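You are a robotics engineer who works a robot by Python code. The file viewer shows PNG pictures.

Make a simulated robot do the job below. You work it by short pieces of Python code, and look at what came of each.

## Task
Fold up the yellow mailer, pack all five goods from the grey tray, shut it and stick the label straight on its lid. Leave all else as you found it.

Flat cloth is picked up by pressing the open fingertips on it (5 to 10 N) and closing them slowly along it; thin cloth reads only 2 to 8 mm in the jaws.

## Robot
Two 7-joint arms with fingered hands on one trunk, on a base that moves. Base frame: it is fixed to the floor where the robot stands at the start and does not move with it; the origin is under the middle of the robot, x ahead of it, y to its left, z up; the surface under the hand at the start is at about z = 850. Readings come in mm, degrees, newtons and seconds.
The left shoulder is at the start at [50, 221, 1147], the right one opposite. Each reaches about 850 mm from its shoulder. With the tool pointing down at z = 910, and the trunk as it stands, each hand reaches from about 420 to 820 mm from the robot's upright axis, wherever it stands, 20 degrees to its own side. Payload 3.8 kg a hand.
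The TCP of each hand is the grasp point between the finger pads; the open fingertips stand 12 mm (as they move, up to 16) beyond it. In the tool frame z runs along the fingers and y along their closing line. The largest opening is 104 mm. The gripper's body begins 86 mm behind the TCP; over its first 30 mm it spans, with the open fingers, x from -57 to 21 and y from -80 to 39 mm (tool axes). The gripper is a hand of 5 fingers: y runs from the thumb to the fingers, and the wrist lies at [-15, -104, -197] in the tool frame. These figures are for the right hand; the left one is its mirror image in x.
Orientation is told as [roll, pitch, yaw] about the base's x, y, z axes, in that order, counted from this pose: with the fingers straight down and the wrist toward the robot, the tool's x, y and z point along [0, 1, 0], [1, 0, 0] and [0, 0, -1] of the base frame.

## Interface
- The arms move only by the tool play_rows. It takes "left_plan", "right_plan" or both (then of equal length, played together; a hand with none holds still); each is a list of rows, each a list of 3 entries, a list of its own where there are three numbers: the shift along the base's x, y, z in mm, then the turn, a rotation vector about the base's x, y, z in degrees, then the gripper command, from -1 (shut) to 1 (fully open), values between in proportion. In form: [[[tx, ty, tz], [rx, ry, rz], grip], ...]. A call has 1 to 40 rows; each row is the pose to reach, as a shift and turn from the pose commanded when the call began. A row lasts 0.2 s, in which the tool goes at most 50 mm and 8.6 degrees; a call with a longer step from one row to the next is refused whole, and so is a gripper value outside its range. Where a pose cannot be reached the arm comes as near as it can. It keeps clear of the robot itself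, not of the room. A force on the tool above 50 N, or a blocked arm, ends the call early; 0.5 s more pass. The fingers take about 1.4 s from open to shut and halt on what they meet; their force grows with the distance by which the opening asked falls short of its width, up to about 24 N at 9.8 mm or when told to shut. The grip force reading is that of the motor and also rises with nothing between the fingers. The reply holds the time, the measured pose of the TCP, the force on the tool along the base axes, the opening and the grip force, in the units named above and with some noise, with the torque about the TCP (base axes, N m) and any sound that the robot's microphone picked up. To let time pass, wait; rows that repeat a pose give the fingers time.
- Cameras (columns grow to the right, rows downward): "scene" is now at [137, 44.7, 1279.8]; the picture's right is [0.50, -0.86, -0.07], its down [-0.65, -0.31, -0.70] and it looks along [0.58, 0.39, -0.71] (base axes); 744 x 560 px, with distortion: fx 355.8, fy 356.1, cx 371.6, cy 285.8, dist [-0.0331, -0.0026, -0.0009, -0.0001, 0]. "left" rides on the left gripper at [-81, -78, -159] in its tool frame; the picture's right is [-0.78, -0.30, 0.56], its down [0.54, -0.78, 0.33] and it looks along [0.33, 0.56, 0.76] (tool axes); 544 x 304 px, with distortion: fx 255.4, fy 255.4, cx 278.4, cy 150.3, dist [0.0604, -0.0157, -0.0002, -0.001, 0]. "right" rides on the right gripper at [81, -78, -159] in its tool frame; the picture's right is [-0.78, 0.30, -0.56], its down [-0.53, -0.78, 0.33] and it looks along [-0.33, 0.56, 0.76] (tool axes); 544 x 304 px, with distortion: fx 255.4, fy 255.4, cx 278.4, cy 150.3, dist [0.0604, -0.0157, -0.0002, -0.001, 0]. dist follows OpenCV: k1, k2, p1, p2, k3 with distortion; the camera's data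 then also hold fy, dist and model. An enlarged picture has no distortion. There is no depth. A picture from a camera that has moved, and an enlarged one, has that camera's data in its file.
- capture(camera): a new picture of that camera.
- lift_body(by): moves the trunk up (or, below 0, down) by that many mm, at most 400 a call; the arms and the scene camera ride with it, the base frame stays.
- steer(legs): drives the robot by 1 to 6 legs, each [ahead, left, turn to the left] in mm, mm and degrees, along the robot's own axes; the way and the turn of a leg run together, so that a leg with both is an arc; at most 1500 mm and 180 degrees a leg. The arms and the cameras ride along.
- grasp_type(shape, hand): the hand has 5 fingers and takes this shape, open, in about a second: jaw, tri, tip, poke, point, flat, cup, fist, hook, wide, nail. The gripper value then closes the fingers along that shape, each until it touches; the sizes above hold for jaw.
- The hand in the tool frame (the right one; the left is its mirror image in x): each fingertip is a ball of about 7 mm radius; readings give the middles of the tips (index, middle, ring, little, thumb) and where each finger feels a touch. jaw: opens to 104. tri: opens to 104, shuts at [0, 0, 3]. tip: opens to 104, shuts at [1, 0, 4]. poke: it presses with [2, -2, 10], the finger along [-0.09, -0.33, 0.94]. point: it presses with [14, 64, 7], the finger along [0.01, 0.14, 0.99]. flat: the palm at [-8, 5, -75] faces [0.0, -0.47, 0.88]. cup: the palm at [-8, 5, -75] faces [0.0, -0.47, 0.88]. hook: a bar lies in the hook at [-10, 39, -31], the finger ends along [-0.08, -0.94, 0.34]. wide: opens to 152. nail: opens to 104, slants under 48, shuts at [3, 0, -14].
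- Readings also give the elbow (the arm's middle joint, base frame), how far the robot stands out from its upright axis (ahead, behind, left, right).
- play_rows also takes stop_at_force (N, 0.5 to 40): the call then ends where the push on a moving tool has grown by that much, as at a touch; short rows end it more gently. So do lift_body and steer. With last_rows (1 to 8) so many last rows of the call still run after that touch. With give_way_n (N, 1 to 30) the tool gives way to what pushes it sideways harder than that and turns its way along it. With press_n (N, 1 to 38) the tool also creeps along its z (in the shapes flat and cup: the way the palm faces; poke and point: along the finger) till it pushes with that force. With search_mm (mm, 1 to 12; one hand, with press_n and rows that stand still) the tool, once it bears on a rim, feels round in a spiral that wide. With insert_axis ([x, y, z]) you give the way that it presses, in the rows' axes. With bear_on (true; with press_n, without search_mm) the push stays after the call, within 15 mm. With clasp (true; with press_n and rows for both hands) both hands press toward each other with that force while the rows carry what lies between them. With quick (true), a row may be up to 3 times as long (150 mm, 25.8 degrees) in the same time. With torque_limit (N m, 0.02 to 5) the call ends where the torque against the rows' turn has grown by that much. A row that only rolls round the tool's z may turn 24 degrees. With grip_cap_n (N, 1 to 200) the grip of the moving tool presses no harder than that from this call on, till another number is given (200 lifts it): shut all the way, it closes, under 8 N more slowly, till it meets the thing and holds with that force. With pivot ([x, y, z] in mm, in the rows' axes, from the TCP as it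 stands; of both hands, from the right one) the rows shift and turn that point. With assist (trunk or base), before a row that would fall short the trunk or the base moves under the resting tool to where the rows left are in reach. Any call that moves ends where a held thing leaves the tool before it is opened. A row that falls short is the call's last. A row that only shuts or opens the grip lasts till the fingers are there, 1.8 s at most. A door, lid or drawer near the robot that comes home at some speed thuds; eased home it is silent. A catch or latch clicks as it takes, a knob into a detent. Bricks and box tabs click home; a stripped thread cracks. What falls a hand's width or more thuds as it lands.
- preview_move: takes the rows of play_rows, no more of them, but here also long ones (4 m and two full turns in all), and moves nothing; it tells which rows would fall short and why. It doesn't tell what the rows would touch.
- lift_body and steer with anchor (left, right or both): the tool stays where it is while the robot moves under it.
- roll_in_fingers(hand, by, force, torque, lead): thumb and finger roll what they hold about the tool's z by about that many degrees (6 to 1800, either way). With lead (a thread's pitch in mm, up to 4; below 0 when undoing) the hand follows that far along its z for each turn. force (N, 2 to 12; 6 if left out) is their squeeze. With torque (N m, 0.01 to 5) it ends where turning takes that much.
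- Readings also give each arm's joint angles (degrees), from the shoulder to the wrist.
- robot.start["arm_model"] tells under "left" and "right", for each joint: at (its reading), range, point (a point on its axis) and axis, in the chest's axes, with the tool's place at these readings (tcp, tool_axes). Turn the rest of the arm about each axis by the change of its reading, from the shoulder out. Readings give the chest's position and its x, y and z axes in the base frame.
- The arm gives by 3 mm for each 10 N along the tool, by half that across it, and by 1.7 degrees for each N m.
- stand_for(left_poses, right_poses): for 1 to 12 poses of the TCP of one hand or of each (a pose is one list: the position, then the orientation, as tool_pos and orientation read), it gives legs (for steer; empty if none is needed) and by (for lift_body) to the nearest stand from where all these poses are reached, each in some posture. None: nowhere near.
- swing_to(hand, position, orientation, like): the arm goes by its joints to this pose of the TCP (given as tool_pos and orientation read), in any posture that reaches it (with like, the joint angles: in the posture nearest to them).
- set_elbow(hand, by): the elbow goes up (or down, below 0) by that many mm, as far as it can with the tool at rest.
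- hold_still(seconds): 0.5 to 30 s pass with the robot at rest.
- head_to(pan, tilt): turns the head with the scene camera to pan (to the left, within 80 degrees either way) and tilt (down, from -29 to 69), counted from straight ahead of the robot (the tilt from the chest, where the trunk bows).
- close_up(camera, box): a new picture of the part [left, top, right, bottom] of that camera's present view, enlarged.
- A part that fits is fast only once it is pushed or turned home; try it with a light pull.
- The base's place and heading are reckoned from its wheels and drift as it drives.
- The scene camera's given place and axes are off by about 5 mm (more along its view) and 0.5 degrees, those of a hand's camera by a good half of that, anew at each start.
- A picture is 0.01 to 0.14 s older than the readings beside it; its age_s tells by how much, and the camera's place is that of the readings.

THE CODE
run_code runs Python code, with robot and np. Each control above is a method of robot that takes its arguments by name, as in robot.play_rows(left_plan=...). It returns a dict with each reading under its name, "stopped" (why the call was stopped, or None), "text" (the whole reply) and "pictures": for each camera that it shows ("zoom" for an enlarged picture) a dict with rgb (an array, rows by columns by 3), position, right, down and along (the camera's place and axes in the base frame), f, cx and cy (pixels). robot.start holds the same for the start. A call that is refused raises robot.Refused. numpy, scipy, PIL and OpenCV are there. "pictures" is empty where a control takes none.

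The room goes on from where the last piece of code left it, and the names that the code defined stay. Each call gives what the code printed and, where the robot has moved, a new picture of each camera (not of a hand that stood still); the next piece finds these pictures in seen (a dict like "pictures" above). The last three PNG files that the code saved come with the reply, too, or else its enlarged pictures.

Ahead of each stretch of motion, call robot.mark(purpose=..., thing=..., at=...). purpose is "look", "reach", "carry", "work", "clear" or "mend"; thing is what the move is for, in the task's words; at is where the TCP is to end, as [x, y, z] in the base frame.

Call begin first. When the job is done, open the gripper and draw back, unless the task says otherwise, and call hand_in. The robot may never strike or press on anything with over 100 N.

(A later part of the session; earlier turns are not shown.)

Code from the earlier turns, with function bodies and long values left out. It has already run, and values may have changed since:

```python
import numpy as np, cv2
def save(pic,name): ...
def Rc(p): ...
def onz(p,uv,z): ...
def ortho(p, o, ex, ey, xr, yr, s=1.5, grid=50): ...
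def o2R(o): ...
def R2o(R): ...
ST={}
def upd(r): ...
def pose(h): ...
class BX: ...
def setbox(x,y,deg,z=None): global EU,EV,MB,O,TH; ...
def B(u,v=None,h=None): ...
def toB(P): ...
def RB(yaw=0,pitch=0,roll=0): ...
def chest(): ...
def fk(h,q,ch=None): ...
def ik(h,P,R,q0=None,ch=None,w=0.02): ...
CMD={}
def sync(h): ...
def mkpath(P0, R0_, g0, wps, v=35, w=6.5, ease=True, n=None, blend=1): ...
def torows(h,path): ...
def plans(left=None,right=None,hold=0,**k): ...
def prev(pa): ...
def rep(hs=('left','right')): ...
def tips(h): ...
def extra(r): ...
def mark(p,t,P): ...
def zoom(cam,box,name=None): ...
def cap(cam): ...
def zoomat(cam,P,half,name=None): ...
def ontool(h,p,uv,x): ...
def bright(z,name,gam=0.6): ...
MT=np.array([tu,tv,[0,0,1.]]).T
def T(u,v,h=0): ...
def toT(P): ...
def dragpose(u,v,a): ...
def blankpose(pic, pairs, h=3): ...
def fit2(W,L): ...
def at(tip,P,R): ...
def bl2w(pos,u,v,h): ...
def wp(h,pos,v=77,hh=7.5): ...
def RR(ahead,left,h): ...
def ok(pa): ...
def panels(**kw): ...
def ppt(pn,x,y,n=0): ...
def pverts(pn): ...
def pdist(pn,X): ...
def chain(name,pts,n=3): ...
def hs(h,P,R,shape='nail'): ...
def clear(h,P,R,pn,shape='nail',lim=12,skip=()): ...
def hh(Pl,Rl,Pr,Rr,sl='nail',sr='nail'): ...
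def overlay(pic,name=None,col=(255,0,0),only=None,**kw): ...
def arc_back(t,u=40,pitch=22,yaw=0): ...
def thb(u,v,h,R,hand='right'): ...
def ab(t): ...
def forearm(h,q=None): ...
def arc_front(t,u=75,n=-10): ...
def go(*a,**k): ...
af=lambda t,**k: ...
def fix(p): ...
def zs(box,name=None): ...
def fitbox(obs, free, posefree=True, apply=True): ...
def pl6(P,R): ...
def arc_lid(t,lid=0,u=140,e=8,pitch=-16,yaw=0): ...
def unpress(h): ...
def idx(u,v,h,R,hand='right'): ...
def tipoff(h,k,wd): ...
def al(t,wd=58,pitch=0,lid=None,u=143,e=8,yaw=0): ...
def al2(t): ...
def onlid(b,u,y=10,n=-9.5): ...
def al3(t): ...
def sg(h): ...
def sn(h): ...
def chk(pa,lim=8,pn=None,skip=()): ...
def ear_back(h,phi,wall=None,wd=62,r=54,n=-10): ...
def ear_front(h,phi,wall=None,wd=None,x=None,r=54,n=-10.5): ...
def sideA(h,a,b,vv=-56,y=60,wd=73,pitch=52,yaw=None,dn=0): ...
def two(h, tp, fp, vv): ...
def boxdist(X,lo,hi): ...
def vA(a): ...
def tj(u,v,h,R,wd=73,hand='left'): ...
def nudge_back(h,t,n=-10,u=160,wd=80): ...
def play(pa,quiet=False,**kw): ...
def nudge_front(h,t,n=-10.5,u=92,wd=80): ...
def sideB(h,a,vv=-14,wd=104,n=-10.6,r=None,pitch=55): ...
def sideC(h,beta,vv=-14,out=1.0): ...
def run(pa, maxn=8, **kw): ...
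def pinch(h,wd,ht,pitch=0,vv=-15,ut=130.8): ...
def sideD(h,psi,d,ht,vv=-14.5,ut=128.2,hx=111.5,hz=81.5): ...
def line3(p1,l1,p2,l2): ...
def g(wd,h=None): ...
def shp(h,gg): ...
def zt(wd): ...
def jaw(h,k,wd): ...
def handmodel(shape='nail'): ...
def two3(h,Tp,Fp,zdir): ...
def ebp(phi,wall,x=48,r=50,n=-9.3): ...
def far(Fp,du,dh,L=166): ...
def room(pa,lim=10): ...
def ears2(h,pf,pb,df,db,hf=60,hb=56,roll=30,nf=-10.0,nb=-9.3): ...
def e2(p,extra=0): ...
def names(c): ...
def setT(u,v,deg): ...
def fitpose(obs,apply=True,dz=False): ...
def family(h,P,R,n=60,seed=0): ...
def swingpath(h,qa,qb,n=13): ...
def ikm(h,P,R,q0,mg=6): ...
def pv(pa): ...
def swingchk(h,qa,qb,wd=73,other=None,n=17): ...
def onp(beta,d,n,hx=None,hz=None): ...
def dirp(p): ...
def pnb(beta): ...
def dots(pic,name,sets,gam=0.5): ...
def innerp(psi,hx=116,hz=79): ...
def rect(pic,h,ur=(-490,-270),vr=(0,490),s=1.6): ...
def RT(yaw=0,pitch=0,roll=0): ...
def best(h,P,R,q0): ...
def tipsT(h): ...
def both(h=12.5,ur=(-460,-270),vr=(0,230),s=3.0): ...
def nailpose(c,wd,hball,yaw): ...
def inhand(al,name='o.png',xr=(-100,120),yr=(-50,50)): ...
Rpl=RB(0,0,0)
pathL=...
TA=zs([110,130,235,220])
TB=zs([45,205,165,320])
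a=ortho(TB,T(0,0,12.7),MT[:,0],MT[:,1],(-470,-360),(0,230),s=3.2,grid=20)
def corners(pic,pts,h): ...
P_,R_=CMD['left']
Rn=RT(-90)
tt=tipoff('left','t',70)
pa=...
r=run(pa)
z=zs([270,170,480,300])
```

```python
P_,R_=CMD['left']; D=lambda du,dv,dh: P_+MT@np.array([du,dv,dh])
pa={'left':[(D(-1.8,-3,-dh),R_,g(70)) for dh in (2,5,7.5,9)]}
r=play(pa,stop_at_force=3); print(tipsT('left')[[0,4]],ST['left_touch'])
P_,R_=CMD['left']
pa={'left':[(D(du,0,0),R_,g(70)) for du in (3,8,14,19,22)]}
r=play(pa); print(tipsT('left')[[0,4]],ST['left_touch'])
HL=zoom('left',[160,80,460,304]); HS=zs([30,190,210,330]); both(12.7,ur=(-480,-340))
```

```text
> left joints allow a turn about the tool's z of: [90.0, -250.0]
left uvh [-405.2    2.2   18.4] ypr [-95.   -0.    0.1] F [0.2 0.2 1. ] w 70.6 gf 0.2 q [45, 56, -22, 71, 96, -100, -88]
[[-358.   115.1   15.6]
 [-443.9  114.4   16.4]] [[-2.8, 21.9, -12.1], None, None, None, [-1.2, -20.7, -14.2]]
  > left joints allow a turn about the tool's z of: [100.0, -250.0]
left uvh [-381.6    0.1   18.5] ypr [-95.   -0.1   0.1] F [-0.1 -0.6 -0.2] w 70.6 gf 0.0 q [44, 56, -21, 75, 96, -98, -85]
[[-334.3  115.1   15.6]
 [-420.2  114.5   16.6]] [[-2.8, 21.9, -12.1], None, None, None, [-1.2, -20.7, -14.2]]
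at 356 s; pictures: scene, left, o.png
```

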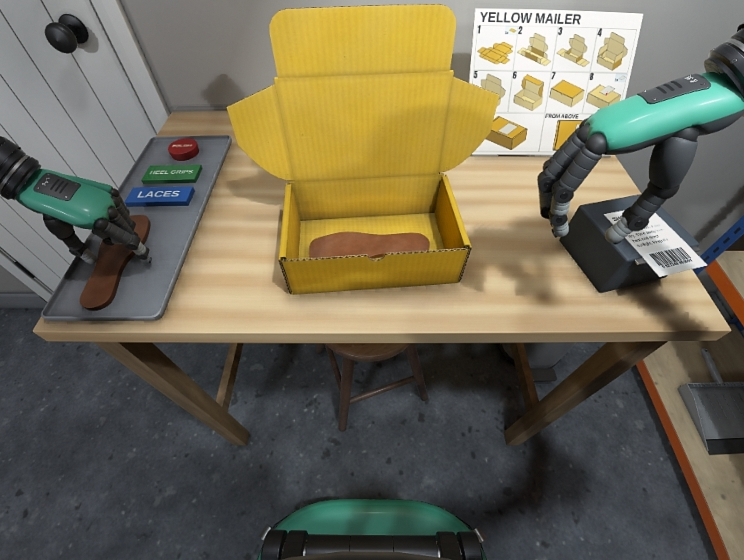

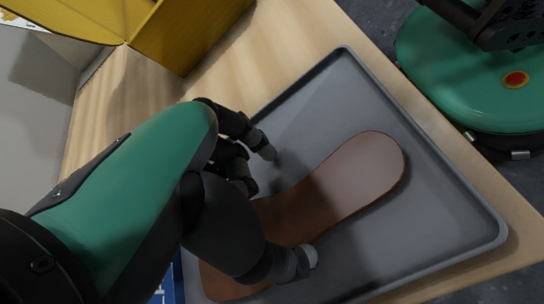

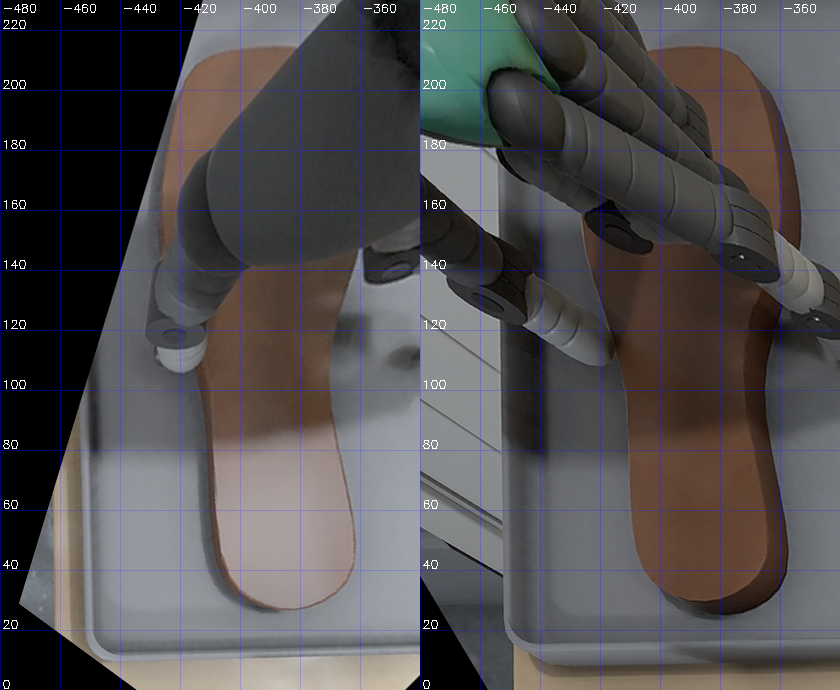

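```python
Rn=RT(-86.5); cN=(-391.0,111.5)
pathL=[(T(-386,113,18.5),RT(-88),g(60),3),(T(cN[0],cN[1],17),Rn,g(48),3),(T(cN[0],cN[1],15),Rn,g(48),1.0)]
pa=plans(left=pathL,v=3,w=4); print([(round(toT(q[0])[2]),round((q[2]+1)*52)) for q in pa['left']]); r=play(pa); print(tipsT('left')[[0,4]])
if abs(ST['left_width']-48)<4:
    pa={'left':[(T(cN[0],cN[1],h_),Rn,g(48)) for h_ in (10,5,1,-1.5,-3.5,-5.5)]}
    r=play(pa,stop_at_force=2.5); print(tipsT('left')[[0,4]],ST['left_touch'])
z=zs([70,235,160,300]); bright(z,'z.png',0.55); zl_=zoom('left',[200,110,400,290]); bright(zl_,'l.png',0.4)
```

```text
[(19, 69), (19, 65), (19, 60), (18, 55), (17, 48), (16, 48), (15, 48), (15, 48)]
  > left joints allow a turn about the tool's z of: [100.0, -90.0]
left uvh [-393.5   -1.6   13.9] ypr [-91.7   0.1  -0.1] F [0. 0. 1.] w 45.3 gf 0.1 q [41, 57, -20, 75, 96, -96, -84]
[[-360.9  112.5   27. ]
 [-417.4  109.3   27. ]]
  > left joints allow a turn about the tool's z of: [100.0, -170.0]
  > stopped in row 6 (left hand): the force on the tool changed by as much as was asked; the commanded pose now lies on the row's line, as far along as the tool got
STOPPED stopped in row 6 (left hand): the force on the tool changed by as much as was asked; the commanded pose now lies on the row's line, as far along as the tool got
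left uvh [-393.8   -0.7   -2.1] ypr [-91.7   0.1  -0.1] F [0.2 0.5 0.6] w 48.5 gf 0.0 q [41, 57, -21, 74, 96, -95, -85]
[[-357.9  112.2   11.5]
 [-421.7  110.4   11.8]] [[-2.8, 21.9, -12.1], None, None, None, [-1.2, -20.7, -14.2]]
at 360 s; pictures: scene, left, z.png, l.png
```

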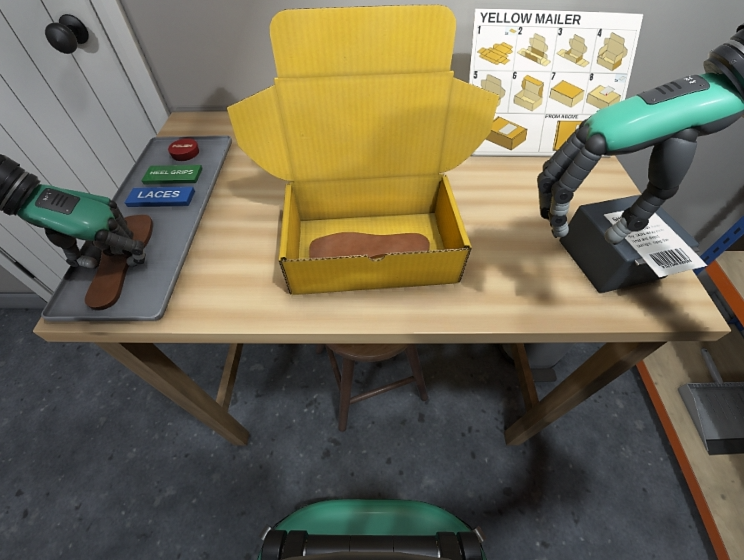

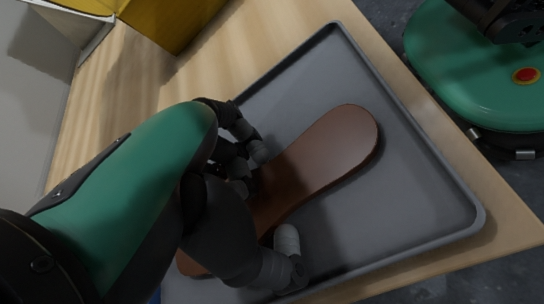

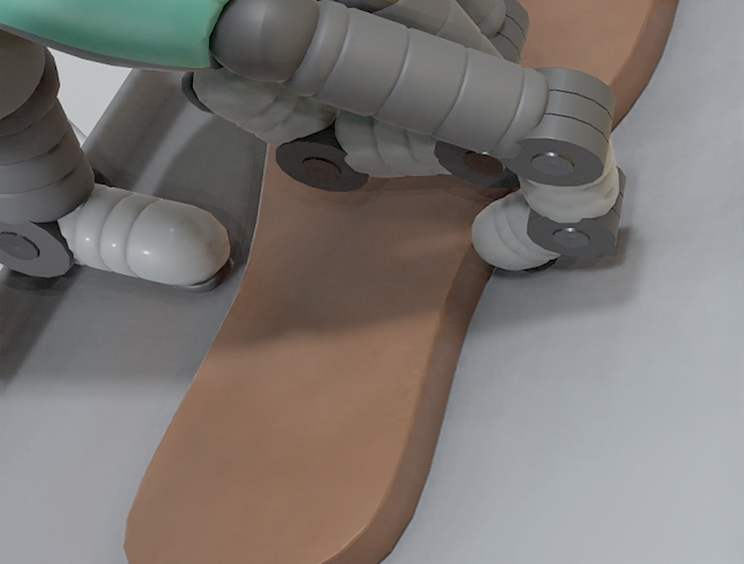

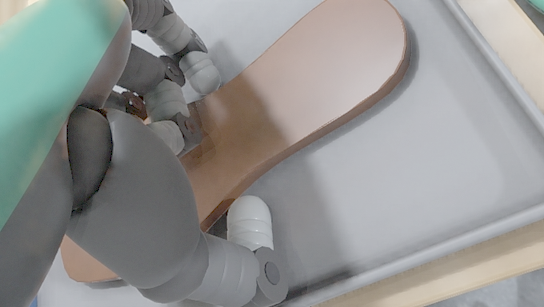

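```python
P_,R_=CMD['left']
mark('carry','second insole',B(10,3,4.6))
r=play({'left':[(P_,R_,-1.0)]*2},press_n=3,grip_cap_n=7); print(tipsT('left')[[0,4]],ST['left_touch'])
unpress('left'); P_,R_=CMD['left']
pa={'left':[(P_+MT@np.array([du,0,d]),R_,-1.0) for du,d in [(0,4),(0,10),(0,17),(1,26),(3,38),(7,52),(13,68),(22,84),(34,98),(46,108)]]}
r=play(pa); print(tipsT('left')[[0,4]],ST['left_touch'])
HS=zs([30,120,210,300]); HL=cap('left'); inhand(12,'o1.png')
z=zs([290,215,450,275]); a=ortho(z,B(0,0,10.3),MB[:,0],MB[:,1],(-120,120),(-40,80),s=3,grid=20); save(a,'o2.png')
```

```text
> left_mean force: [0.12, 0.6, 3.48]
  > left_touch: [[-1.0, 21.5, -10.4], -, -, -, [0.9, -22.2, -11.0]]
  > right_mean force: [0.16, -0.29, 0.2]
  > left joints allow a turn about the tool's z of: [100.0, -170.0]
left uvh [-394.4   -0.5   -3.4] ypr [-91.7   0.2  -0. ] F [-0.6  0.1  2.7] w 37.8 gf 7.4 q [41, 57, -21, 74, 96, -95, -86]
[[-363.7  112.    10.8]
 [-417.7  110.3   12. ]] [[-1.0, 21.5, -10.4], None, None, None, [0.9, -22.2, -11.0]]
  > left_touch: [[-0.8, 20.5, -12.5], -, -, -, [1.1, -22.0, -10.7]]
  > left joints allow a turn about the tool's z of: [110.0, -150.0]
left uvh [-347.6   -4.5  103.2] ypr [-91.7  -0.   -0.1] F [-0.2  0.1 -0.2] w 37.4 gf 6.9 q [48, 57, -19, 85, 99, -102, -69]
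[[-316.6  112.3  117.3]
 [-370.6  110.6  118.7]] [[-0.8, 20.5, -12.5], None, None, None, [1.1, -22.0, -10.7]]
at 364 s; pictures: scene, left, o1.png, o2.png
```

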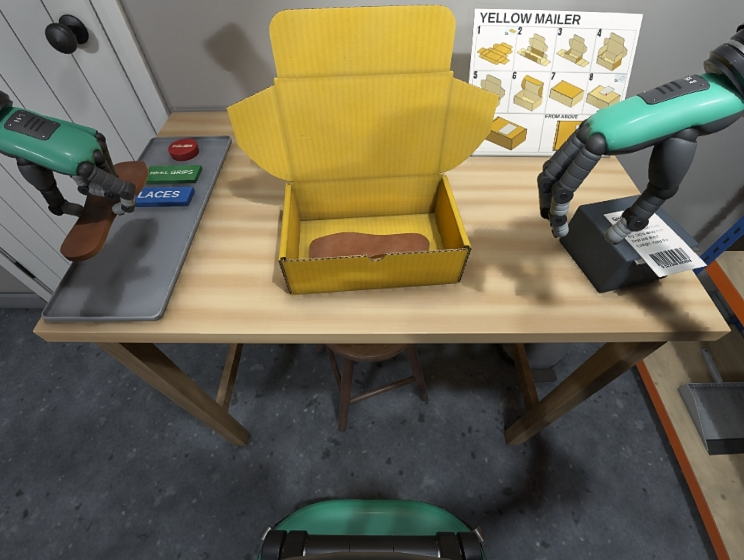

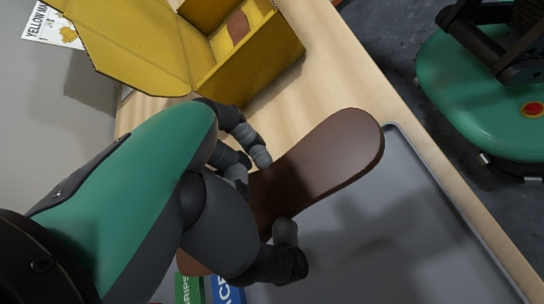

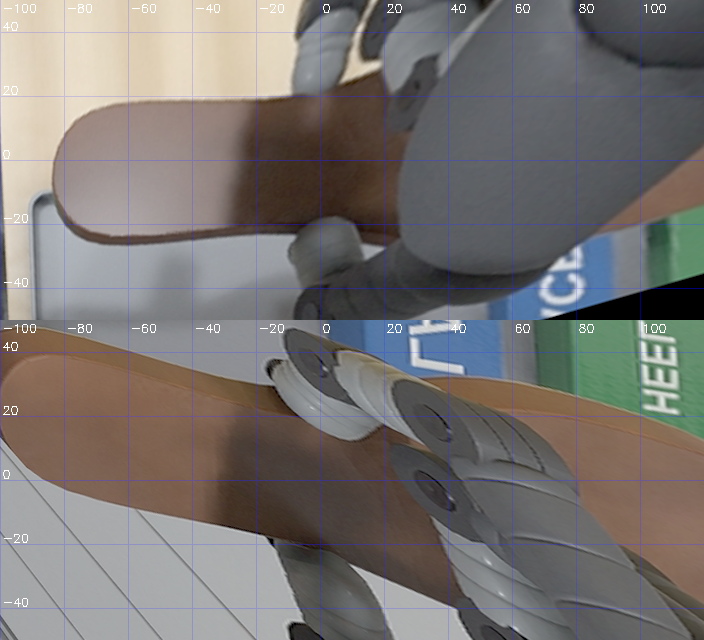

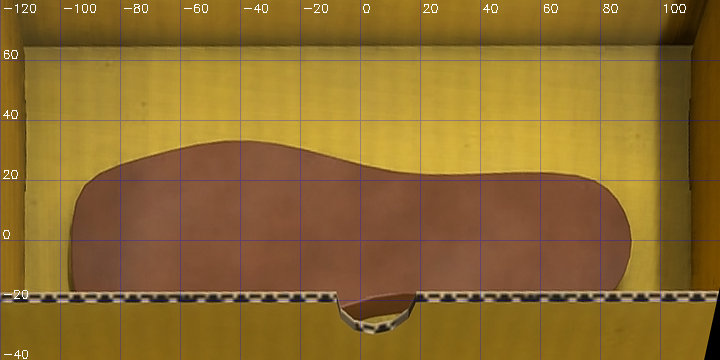

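```python
Rpl=RB(0,0,0)
pathL=[(T(-290,108,112),RT(-70),-1.,20),(T(-200,105,114),RT(-45),-1.,24),(B(-50,-8,114),RB(-10,0,0),-1.,24),(B(3,1,106),Rpl,-1.,18),(B(7,2,80),Rpl,-1.,16),(B(7,2,14),Rpl,-1.,16)]
pa=plans(left=pathL,v=20,w=7); print(len(pa['left'])); assert ok(pa); chk(pa,lim=15)
r=play(pa)
if not r['stopped']:
    print(toB(pose('left')[0]))
    pa=plans(left=[(B(7,2,-1),Rpl,-1.,3)],v=3,w=6); r=play(pa,stop_at_force=2.2); print(tips('left')[[0,4]],ST['left_touch'])
z=zs([270,170,480,300]); bright(z,'z.png',0.7)
```

```text
24
24 rows; near: {} hands (34, 'cam', 'fin', 21)
  > left_touch: [[0.1, 20.8, -11.5], -, -, -, [1.4, -20.9, -10.8]]
  > left joints allow a turn about the tool's z of: [170.0, -130.0]
left uvh [ 7.   3.9 15.5] ypr [-0.1 -0.4  0.2] F [ 0.2 -0.6  0. ] w 37.0 gf 6.7 q [56, 17, -60, 102, 17, -96, 64]
[ 7.   3.9 15.5]
  > left_touch: [[0.1, 22.2, -12.3], -, -, -, [2.5, -21.4, -10.0]]
  > left joints allow a turn about the tool's z of: [170.0, -130.0]
  > stopped in row 7 (left hand): the force on the tool changed by as much as was asked; the commanded pose now lies on the row's line, as far along as the tool got
STOPPED stopped in row 7 (left hand): the force on the tool changed by as much as was asked; the commanded pose now lies on the row's line, as far along as the tool got
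left uvh [7.7 2.  4.9] ypr [-0.1 -0.4  0.2] F [0.2 0.  0.5] w 37.2 gf 6.8 q [55, 17, -60, 102, 16, -95, 64]
[[  9.2  28.2  17.8]
 [  8.2 -24.5  20.3]] [[0.1, 22.2, -12.3], None, None, None, [2.5, -21.4, -10.0]]
at 371 s; pictures: scene, left, z.png
```

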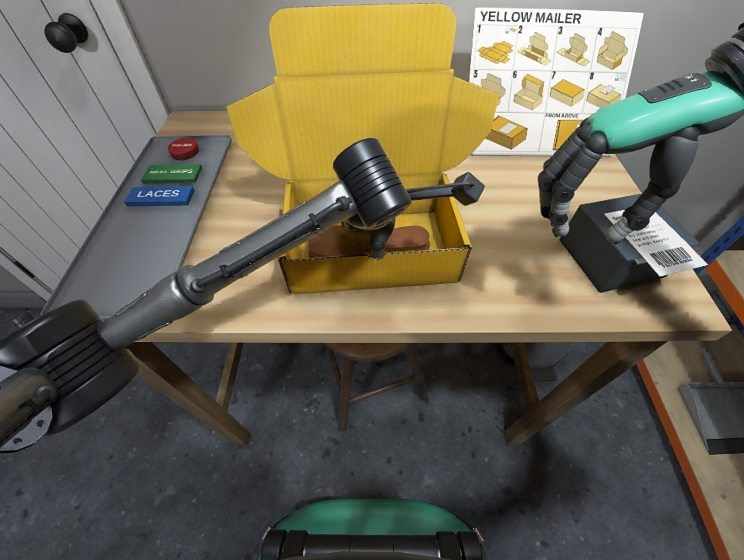

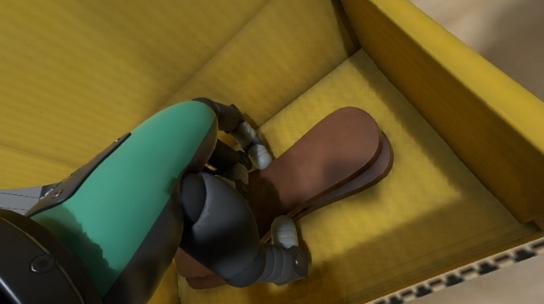

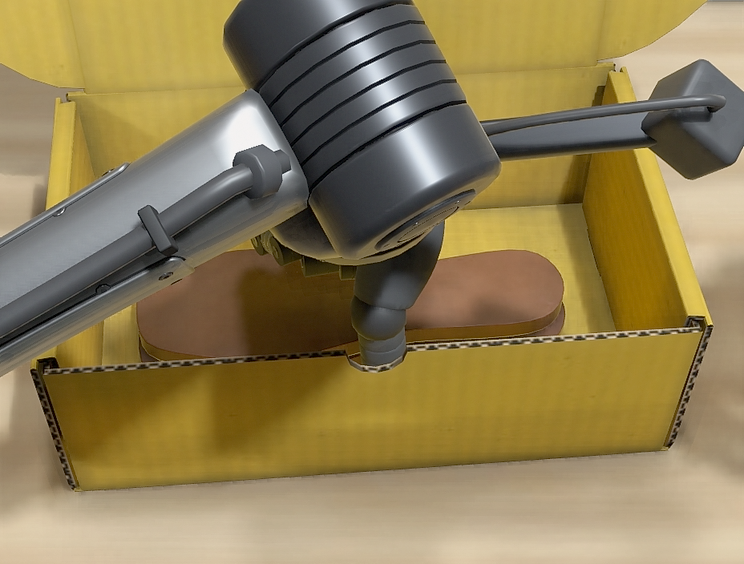

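```python
def circ(pic,pts,h):
    X=np.array([toT(onz(pic,p_,850+h))[:2] for p_ in pts]); A_=np.c_[2*X,np.ones(len(X))]; s=np.linalg.lstsq(A_,(X**2).sum(1),rcond=None)[0]
    return s[:2].round(1),round(float(np.sqrt(s[2]+s[:2]@s[:2])),1)
top=[(349,130),(362,104),(400,83),(450,73),(495,80),(520,105),(506,138),(460,162),(410,170),(366,158)]
bot=[(380,189),(405,201),(440,203),(480,195),(515,175),(533,150)]
print('bottom',circ(TA,bot,4.6)); 
for h in (20,22,24,26): print(h,circ(TA,top,h))
ql=np.array(ST['left_joint angles'])
for yaw,pitch,roll in [(0,0,0),(20,0,0),(20,5,0),(0,5,20),(0,0,-20),(-30,0,20),(-30,0,-20),(-60,0,25),(-60,0,-25),(-45,0,15),(-45,0,-15),(60,0,20),(60,0,-20)]:
    R_=RT(yaw,pitch,roll); P_=T(-368,402,14)-R_@np.array([0,0,-7.]); print(yaw,pitch,roll,best('left',P_,R_,np.array([70,30,-40,40,50,-55,0.])))
```

```text
bottom (array([-373.7,  404.7]), 26.8)
20 (array([-373.1,  403.3]), 28.9)
22 (array([-371.2,  400.2]), 28.7)
24 (array([-369.3,  397. ]), 28.6)
26 (array([-367.4,  393.9]), 28.5)
0 0 0 ([84.0, 18.0, -38.0, 11.0, 51.0, -45.0, -15.0], np.float64(10.8), np.float64(3.7))
20 0 0 ([85.0, 16.0, -47.0, 11.0, 39.0, -46.0, 16.0], np.float64(7.3), np.float64(2.5))
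20 5 0 ([84.0, 16.0, -48.0, 11.0, 38.0, -43.0, 18.0], np.float64(0.3), np.float64(0.1))
0 5 20 ([80.0, 20.0, -52.0, 24.0, 32.0, -45.0, 4.0], np.float64(0.0), np.float64(0.0))
0 0 -20 ([82.0, 23.0, -32.0, 11.0, 68.0, -48.0, -22.0], np.float64(20.2), np.float64(7.2))
-30 0 20 ([84.0, 18.0, -39.0, 11.0, 58.0, -44.0, -55.0], np.float64(5.3), np.float64(1.8))
-30 0 -20 ([82.0, 24.0, -29.0, 11.0, 74.0, -57.0, -51.0], np.float64(44.3), np.float64(17.3))
-60 0 25 ([82.0, 21.0, -36.0, 11.0, 77.0, -51.0, -98.0], np.float64(14.8), np.float64(5.1))
-60 0 -25 ([84.0, 24.0, -33.0, 11.0, 77.0, -69.0, -72.0], np.float64(72.8), np.float64(30.3))
-45 0 15 ([84.0, 21.0, -41.0, 11.0, 74.0, -50.0, -76.0], np.float64(17.7), np.float64(6.2))
-45 0 -15 ([83.0, 24.0, -35.0, 11.0, 79.0, -60.0, -65.0], np.float64(50.9), np.float64(20.3))
60 0 20 ([85.0, 8.0, -54.0, 11.0, 11.0, -67.0, 62.0], np.float64(40.0), np.float64(15.4))
60 0 -20 ([78.0, 19.0, -46.0, 25.0, 22.0, -55.0, 76.0], np.float64(0.0), np.float64(0.0))
at 371 s; pictures: none, as the robot has not moved
```

```python
P_,R_=CMD['left']
mark('clear','second insole',P_+[0,0,100])
Rn=RT(1.2); cB=(-371.0,262.5)
pathL=[(P_+[0,0,0.5],R_,g(48),1),(P_+[0,0,1.0],R_,g(48),0.25),(P_+[0,0,20],R_,g(48),9),(B(0,-2,98),R_,g(48),28),(B(-130,-15,112),RB(-2),g(48),36),(T(-280,160,92),Rn,g(48),36),(T(cB[0]+6,cB[1]-8,48),Rn,g(48),34),(T(cB[0],cB[1],18),Rn,g(48),16)]
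pa=plans(left=pathL,v=25,w=8.3); print(len(pa['left'])); assert ok(pa); chk({'left':pa['left'][7:]},lim=14)
mark('reach','laces',pa['left'][-1][0])
r=run(pa); print(tipsT('left')[[0,4]],toT(pose('left')[0]))
HL=zoom('left',[160,60,460,304]); HS=zs([90,125,240,235]); both(15,ur=(-450,-290),vr=(220,380),s=3.4)
z=zs([290,215,450,275]); a=ortho(z,B(0,0,18.3),MB[:,0],MB[:,1],(-120,120),(-40,80),s=3,grid=20); save(a,'o2.png')
```

```text
25
18 rows; near: {('l', 'thb', 'f'): (12.5, 0), ('l', 'idx', 'b'): (5.1, 0), ('l', 'idx', 'lid'): (5.1, 0)} hands (35, 'cam', 'fin', 0)
  > left joints allow a turn about the tool's z of: [70.0, -110.0]
left uvh [-362.5  149.9   17.6] ypr [-3.8  0.1  0.1] F [ 0.6 -0.5 -0.4] w 47.7 gf 0.0 q [49, 48, -28, 80, 47, -66, 13]
[[-371.3  295.3   32. ]
 [-370.8  234.1   31.7]] [-371.8  265.    17.6]
at 377 s; pictures: scene, left, o.png, o2.png
```

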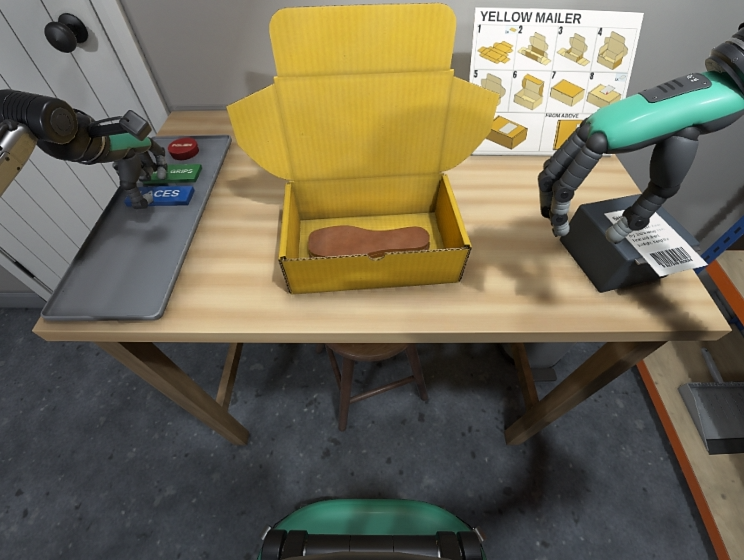

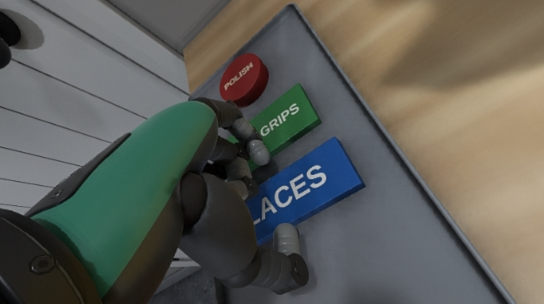

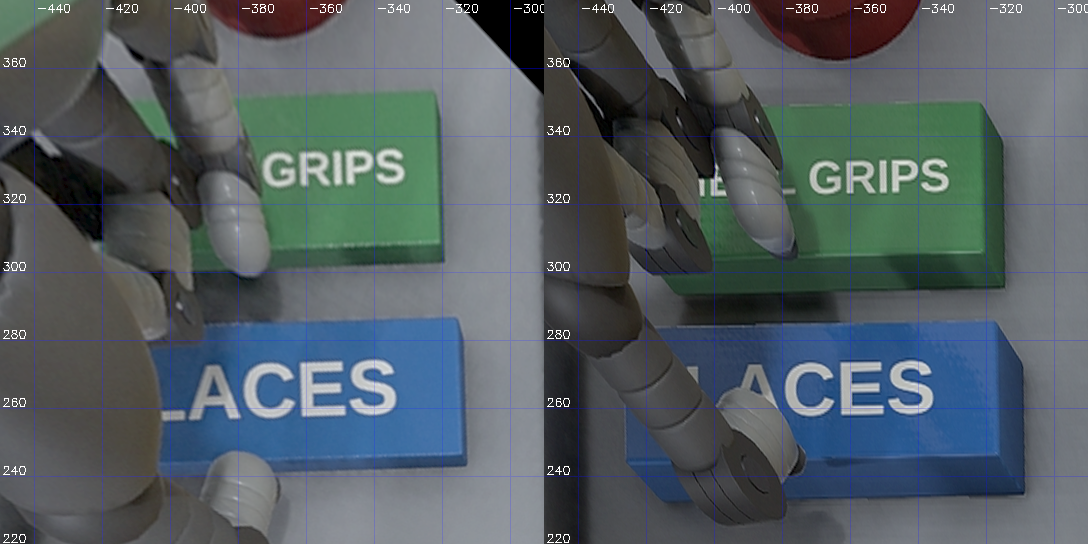

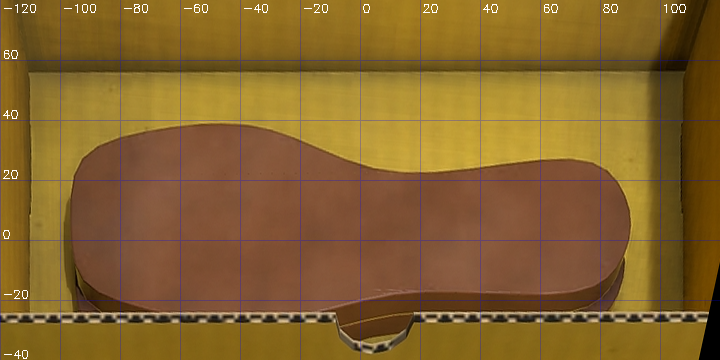

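```python
P_,R_=CMD['left']
pa={'left':[(D(1.5,dv,-dh),R_,g(48)) for dv,dh in [(-2,5),(-2.5,10),(-2.5,14),(-5,16.5),(-7.5,18),(-8,20),(-8,22),(-8,24)]]}
r=play(pa,stop_at_force=3); print(tipsT('left')[[0,4]],ST['left_touch'] if 'left_touch' in r else None)
hb=tipsT('left')[[0,4],2].mean()
if hb<13.2:
    P_,R_=CMD['left']
    mark('carry','laces',B(-38,5,12))
    r=play({'left':[(P_,R_,-1.0)]*2},press_n=3,grip_cap_n=7); print(tipsT('left')[[0,4]],r.get('left_touch'))
    unpress('left'); P_,R_=CMD['left']
    pa={'left':[(D(du,-du*0.7,d),R_,-1.0) for du,d in [(0,4),(0,10),(1,18),(3,28),(7,42),(14,58),(24,74),(38,88)]]}
    r=play(pa); print(tipsT('left')[[0,4]],r.get('left_touch'))
HS=zs([70,90,250,240]); HL=cap('left'); inhand(0,'o1.png',xr=(-80,80))
```

```text
> left_touch: [-, -, -, -, [2.9, -26.8, -6.5]]
  > left joints allow a turn about the tool's z of: [70.0, -110.0]
  > stopped in row 8 (left hand): the force on the tool changed by as much as was asked; the commanded pose now lies on the row's line, as far along as the tool got
STOPPED stopped in row 8 (left hand): the force on the tool changed by as much as was asked; the commanded pose now lies on the row's line, as far along as the tool got
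left uvh [-361.1  140.6   -3.5] ypr [-3.8  0.1  0.1] F [-1.1  0.3  1.7] w 48.3 gf 0.0 q [46, 48, -28, 82, 47, -64, 14]
[[-369.1  286.2   10.9]
 [-367.6  223.4   10. ]] [None, None, None, None, [2.9, -26.8, -6.5]]
  > left_mean force: [-0.1, 0.33, 3.73]
  > left_touch: [[-2.6, 19.8, -10.9], -, -, -, [-0.5, -19.8, -12.5]]
  > right_mean force: [-0.24, 0.03, 0.28]
  > left joints allow a turn about the tool's z of: [70.0, -110.0]
left uvh [-361.3  139.8   -3. ] ypr [-3.8  0.4  0. ] F [-0.5 -1.   4.2] w 35.8 gf 7.3 q [45, 48, -28, 82, 47, -64, 14]
[[-367.8  279.9   11.3]
 [-366.8  228.9   11.4]] [[-2.6, 19.8, -10.9], None, None, None, [-0.5, -19.8, -12.5]]
  > left_touch: [[-0.8, 19.9, -12.8], -, -, -, [-1.3, -20.4, -13.1]]
  > left joints allow a turn about the tool's z of: [100.0, -70.0]
left uvh [-326.1  108.8   84.8] ypr [-3.7  0.3  0.1] F [-0.  -0.4  0.5] w 35.0 gf 6.8 q [48, 52, -26, 96, 48, -78, 22]
[[-329.9  252.2   99. ]
 [-328.8  201.2   99.3]] [[-0.8, 19.9, -12.8], None, None, None, [-1.3, -20.4, -13.1]]
at 384 s; pictures: scene, left, o1.png
```

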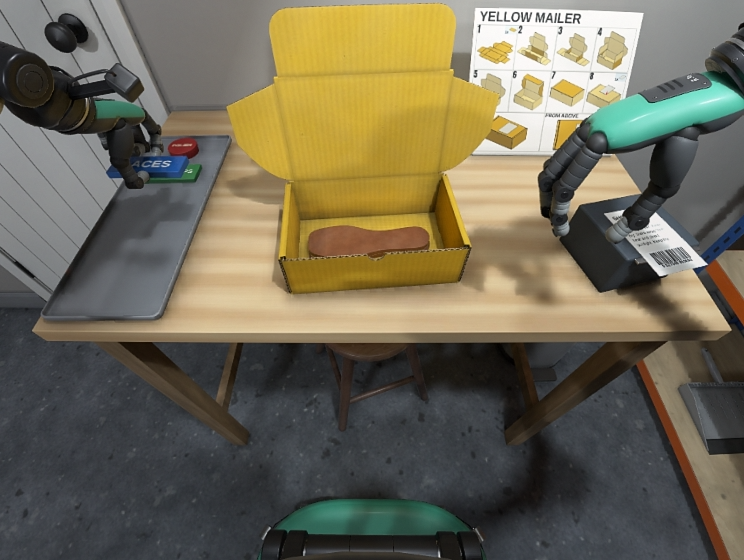

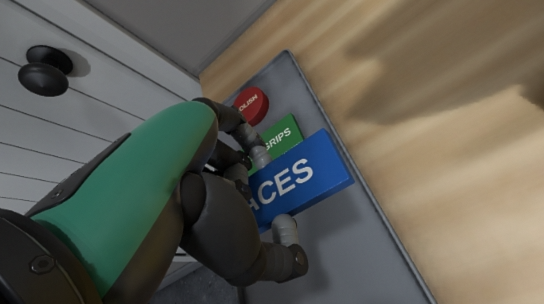

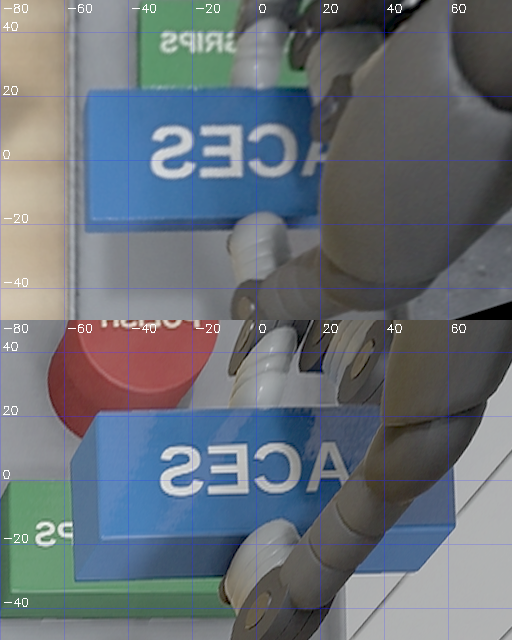

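```python
pathL=[(T(-262,150,108),RT(2),-1.,26),(B(-140,-12,112),RB(-1),-1.,30),(B(-48,0,108),Rpl,-1.,22),(B(-38,2,82),Rpl,-1.,16),(B(-38,2,20),Rpl,-1.,16)]
pa=plans(left=pathL,v=20,w=7); print(len(pa['left'])); assert ok(pa); chk(pa,lim=15)
r=play(pa)
if not r['stopped']:
    print(toB(pose('left')[0])); P_,R_=CMD['left']
    pa={'left':[(P_+[0,0,-d],R_,-1.) for d in (3,6,8.5,11,13.5)]}; r=play(pa,stop_at_force=2.2); print(tips('left')[[0,4]],r.get('left_touch'))
z=zs([270,170,480,300]); bright(z,'z.png',0.7)
```

```text
20
20 rows; near: {} hands (76, 'cam', 'fin', 17)
  > left_touch: [[-0.8, 20.5, -14.2], -, -, -, [-1.4, -19.5, -13.0]]
  > left joints allow a turn about the tool's z of: [220.0, -30.0]
left uvh [-38.5   1.2  20.7] ypr [-0.1  0.1  0.1] F [-0.4 -0.5  0.7] w 35.1 gf 7.5 q [53, 25, -56, 110, 19, -96, 62]
[-38.5   1.2  20.7]
  > left_touch: [[-1.4, 19.9, -12.6], -, -, -, [-0.9, -20.0, -12.6]]
  > left joints allow a turn about the tool's z of: [220.0, -30.0]
  > stopped in row 5 (left hand): the force on the tool changed by as much as was asked; the commanded pose now lies on the row's line, as far along as the tool got
STOPPED stopped in row 5 (left hand): the force on the tool changed by as much as was asked; the commanded pose now lies on the row's line, as far along as the tool got
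left uvh [-37.8   1.2  12. ] ypr [-0.1  0.1  0.1] F [0.5 0.4 0.1] w 35.1 gf 7.2 q [52, 25, -56, 110, 18, -95, 62]
[[-35.6  25.1  26.1]
 [-35.6 -25.1  26.6]] [[-1.4, 19.9, -12.6], None, None, None, [-0.9, -20.0, -12.6]]
at 389 s; pictures: scene, left, z.png
```

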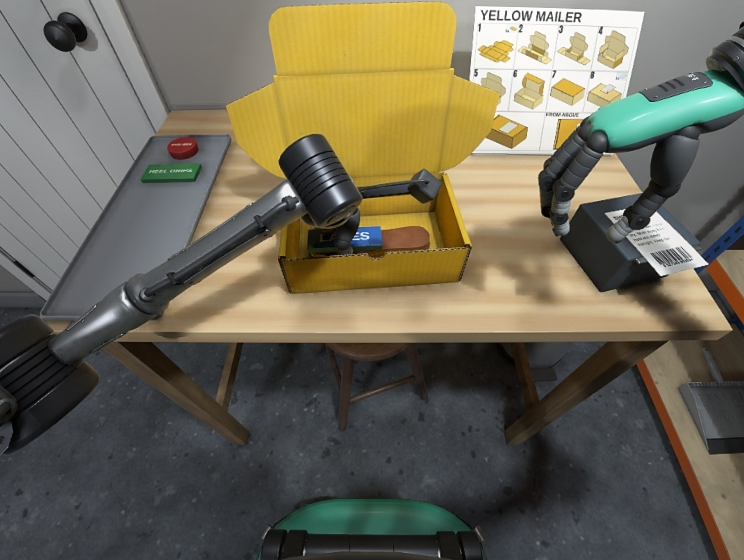

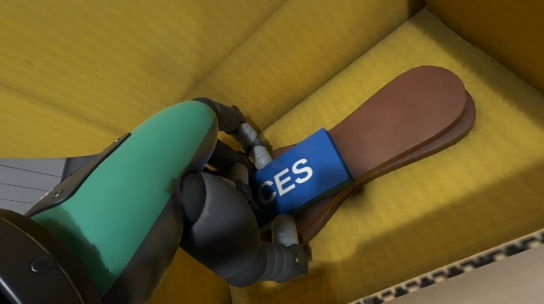

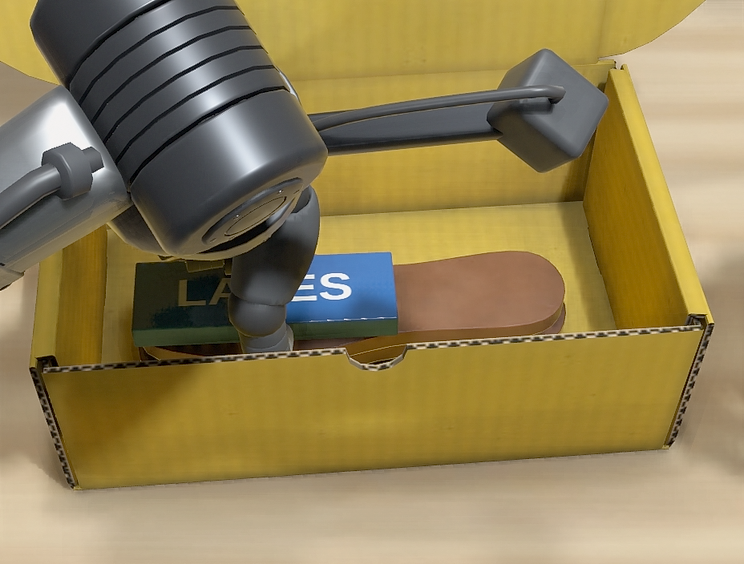

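```python
P_,R_=CMD['left']
Rt=RT(50,0,-26); pin=lambda wd: (tipoff('left','i',wd)+tipoff('left','t',wd))/2
cT=(-372.5,404.5)
print(best('left',at(pin(63),T(cT[0],cT[1],12),Rt),Rt,np.array([70,30,-40,40,50,-55,0.])),(MT.T@Rt).round(2).tolist())
pathL=[(P_+[0,0,0.5],R_,g(47),1),(P_+[0,0,1.0],R_,g(47),0.25),(P_+[0,0,20],R_,g(47),9),(B(-42,-2,100),R_,g(47),28),(B(-140,-15,112),RB(4),g(52),36),(T(-290,175,105),RT(28,0,-12),g(63),36),(at(pin(63),T(cT[0]+12,cT[1]-35,64),Rt),Rt,g(63),34),(at(pin(63),T(cT[0],cT[1],35),Rt),Rt,g(63),16)]
pa=plans(left=pathL,v=25,w=8.3); print(len(pa['left']),ok(pa)); chk({'left':pa['left'][7:]},lim=14)
```

```text
([71.0, 25.0, -36.0, 35.0, 27.0, -49.0, 62.0], np.float64(0.0), np.float64(0.0)) [[-0.58, -0.77, 0.28], [-0.69, 0.64, 0.34], [-0.44, 0.0, -0.9]]
28 True
21 rows; near: {('l', 'thb', 'f'): (12.2, 0), ('l', 'idx', 'b'): (6.7, 0), ('l', 'idx', 'lid'): (6.4, 0)} hands (76, 'cam', 'fin', 0)
at 389 s; pictures: scene
```

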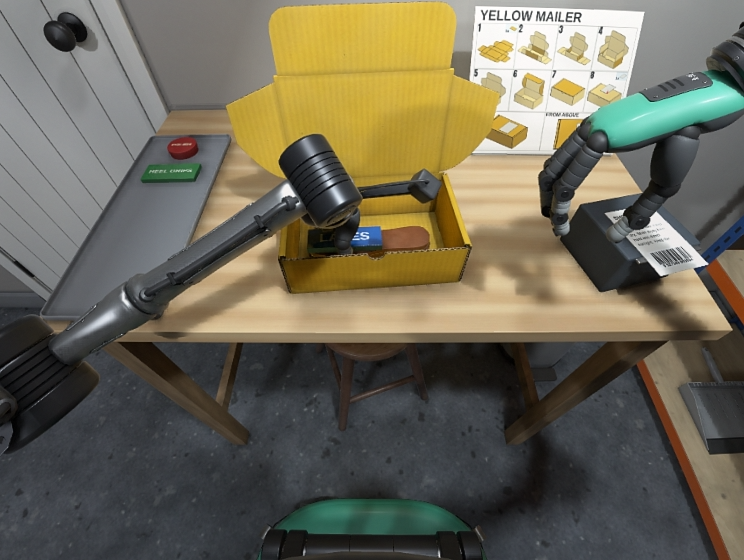

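```python
mark('reach','polish tin',pa['left'][-1][0])
r=run(pa); print(tipsT('left')[[0,4]],tipsT('left')[[0,4]].mean(0),ST['left_fingertips'][0])
HL=zoom('left',[160,60,460,304]); HS=zs([110,100,240,200]); both(19.5,ur=(-450,-290),vr=(300,460),s=3.4)
z=zs([130,110,220,180]); bright(z,'z.png',0.7)
```

```text
> left joints allow a turn about the tool's z of: [40.0, -20.0]
left uvh [-351.2  289.6   33.3] ypr [ 44.6  -0.2 -25.9] F [ 0.2 -0.6  0.4] w 62.6 gf 0.1 q [70, 23, -26, 39, 20, -54, 59]
[[-402.5  429.    35.2]
 [-344.6  378.6   36.7]] [-373.5  403.8   36. ] [-0.2, 37.8, -2.2]
at 396 s; pictures: scene, left, o.png, z.png
```

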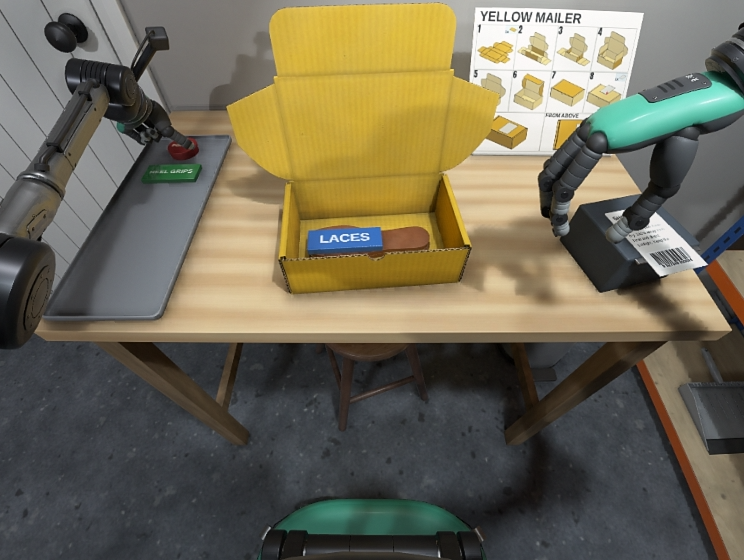

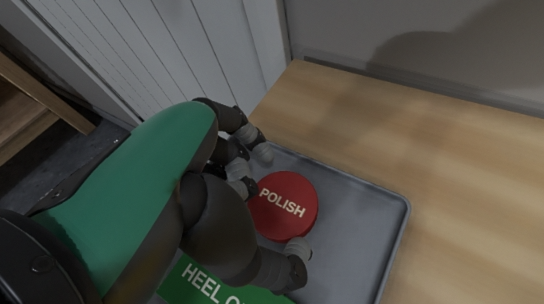

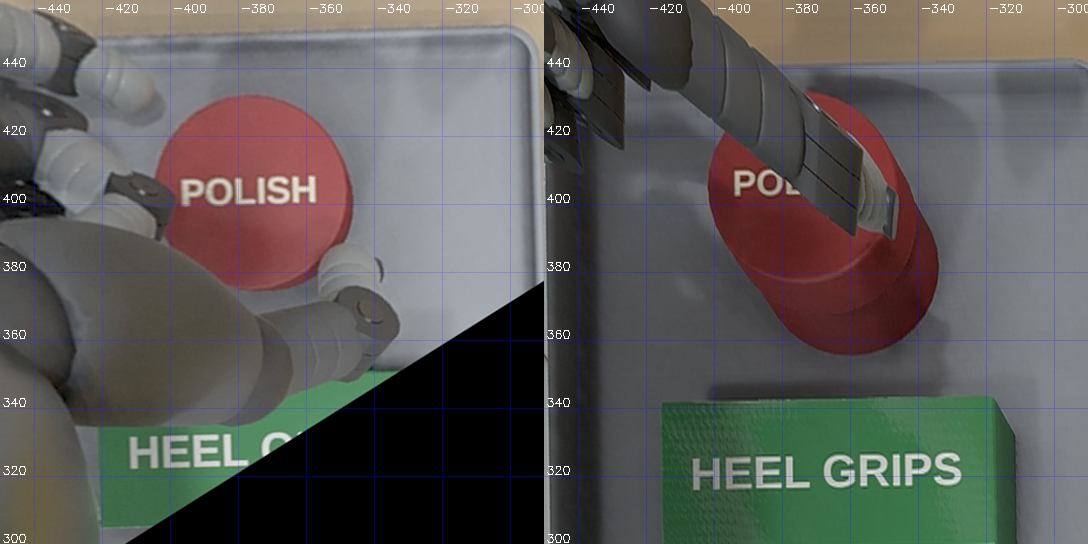

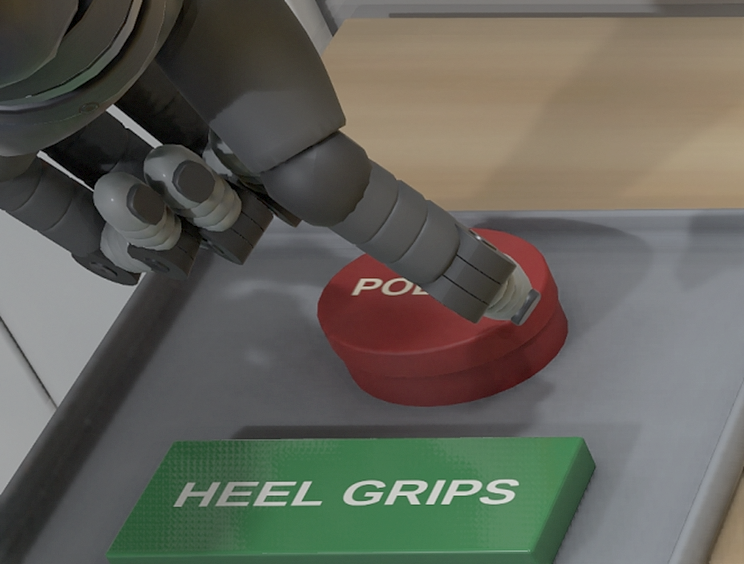

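```python
P_,R_=CMD['left']
pa={'left':[(D(-0.5,2.0,-dh),R_,g(63)) for dh in (5,11,16,20,22.5,25,27)]}
r=play(pa,stop_at_force=3.5); print(tipsT('left')[[0,4]],r.get('left_touch'))
hb=tipsT('left')[[0,4],2].mean()
if hb<15.5:
    P_,R_=CMD['left']
    mark('carry','polish tin',B(60,4,22))
    r=play({'left':[(D(0,0,-1.5),R_,g(58)),(D(0,0,-3),R_,-1.0),(D(0,0,-3),R_,-1.0)]},grip_cap_n=8); print(tipsT('left')[[0,4]],r.get('left_touch'))
    P_,R_=CMD['left']
    pa={'left':[(D(0,0,d),R_,-1.0) for d in (4,10,17,22)]}
    r=play(pa); print(tipsT('left')[[0,4]],r.get('left_touch'),ST['left_fingertips'][0])
z=zs([130,110,220,180]); bright(z,'z.png',0.7); zl_=zoom('left',[200,110,400,290]); bright(zl_,'l.png',0.5)
```

```text
> left_touch: [[5.0, 38.9, 5.0], -, -, -, [2.6, -39.9, 5.7]]
  > left joints allow a turn about the tool's z of: [30.0, -10.0]
  > stopped in row 7 (left hand): the force on the tool changed by as much as was asked; the commanded pose now lies on the row's line, as far along as the tool got
STOPPED stopped in row 7 (left hand): the force on the tool changed by as much as was asked; the commanded pose now lies on the row's line, as far along as the tool got
left uvh [-350.3  293.3   10.9] ypr [ 44.7  -0.1 -25.9] F [-0.3  0.5  1.5] w 62.9 gf 0.1 q [71, 21, -26, 32, 20, -49, 58]
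[[-402.6  433.6   12.9]
 [-343.9  382.4   14.3]] [[5.0, 38.9, 5.0], None, None, None, [2.6, -39.9, 5.7]]
  > left_touch: [[1.0, 27.2, -2.7], -, -, -, [0.7, -28.4, -4.4]]
  > left joints allow a turn about the tool's z of: [30.0, -10.0]
left uvh [-350.   292.9    8.5] ypr [ 44.7  -0.1 -25.9] F [ 0.5 -0.8  1.3] w 60.1 gf 8.5 q [70, 22, -26, 34, 20, -50, 58]
[[-397.8  427.7   12.9]
 [-346.7  385.5   14.4]] [[1.0, 27.2, -2.7], None, None, None, [0.7, -28.4, -4.4]]
  > left_touch: [[0.7, 26.9, -6.0], -, -, -, [1.0, -27.8, -6.0]]
  > left joints allow a turn about the tool's z of: [40.0, -10.0]
left uvh [-351.9  294.3   30.4] ypr [ 44.7  -0.1 -25.9] F [ 0.6 -0.  -0.2] w 59.1 gf 8.3 q [71, 22, -25, 36, 20, -52, 58]
[[-400.1  429.1   34.8]
 [-348.7  386.8   36.3]] [[0.7, 26.9, -6.0], None, None, None, [1.0, -27.8, -6.0]] [-0.2, 32.2, -4.9]
at 400 s; pictures: scene, left, z.png, l.png
```

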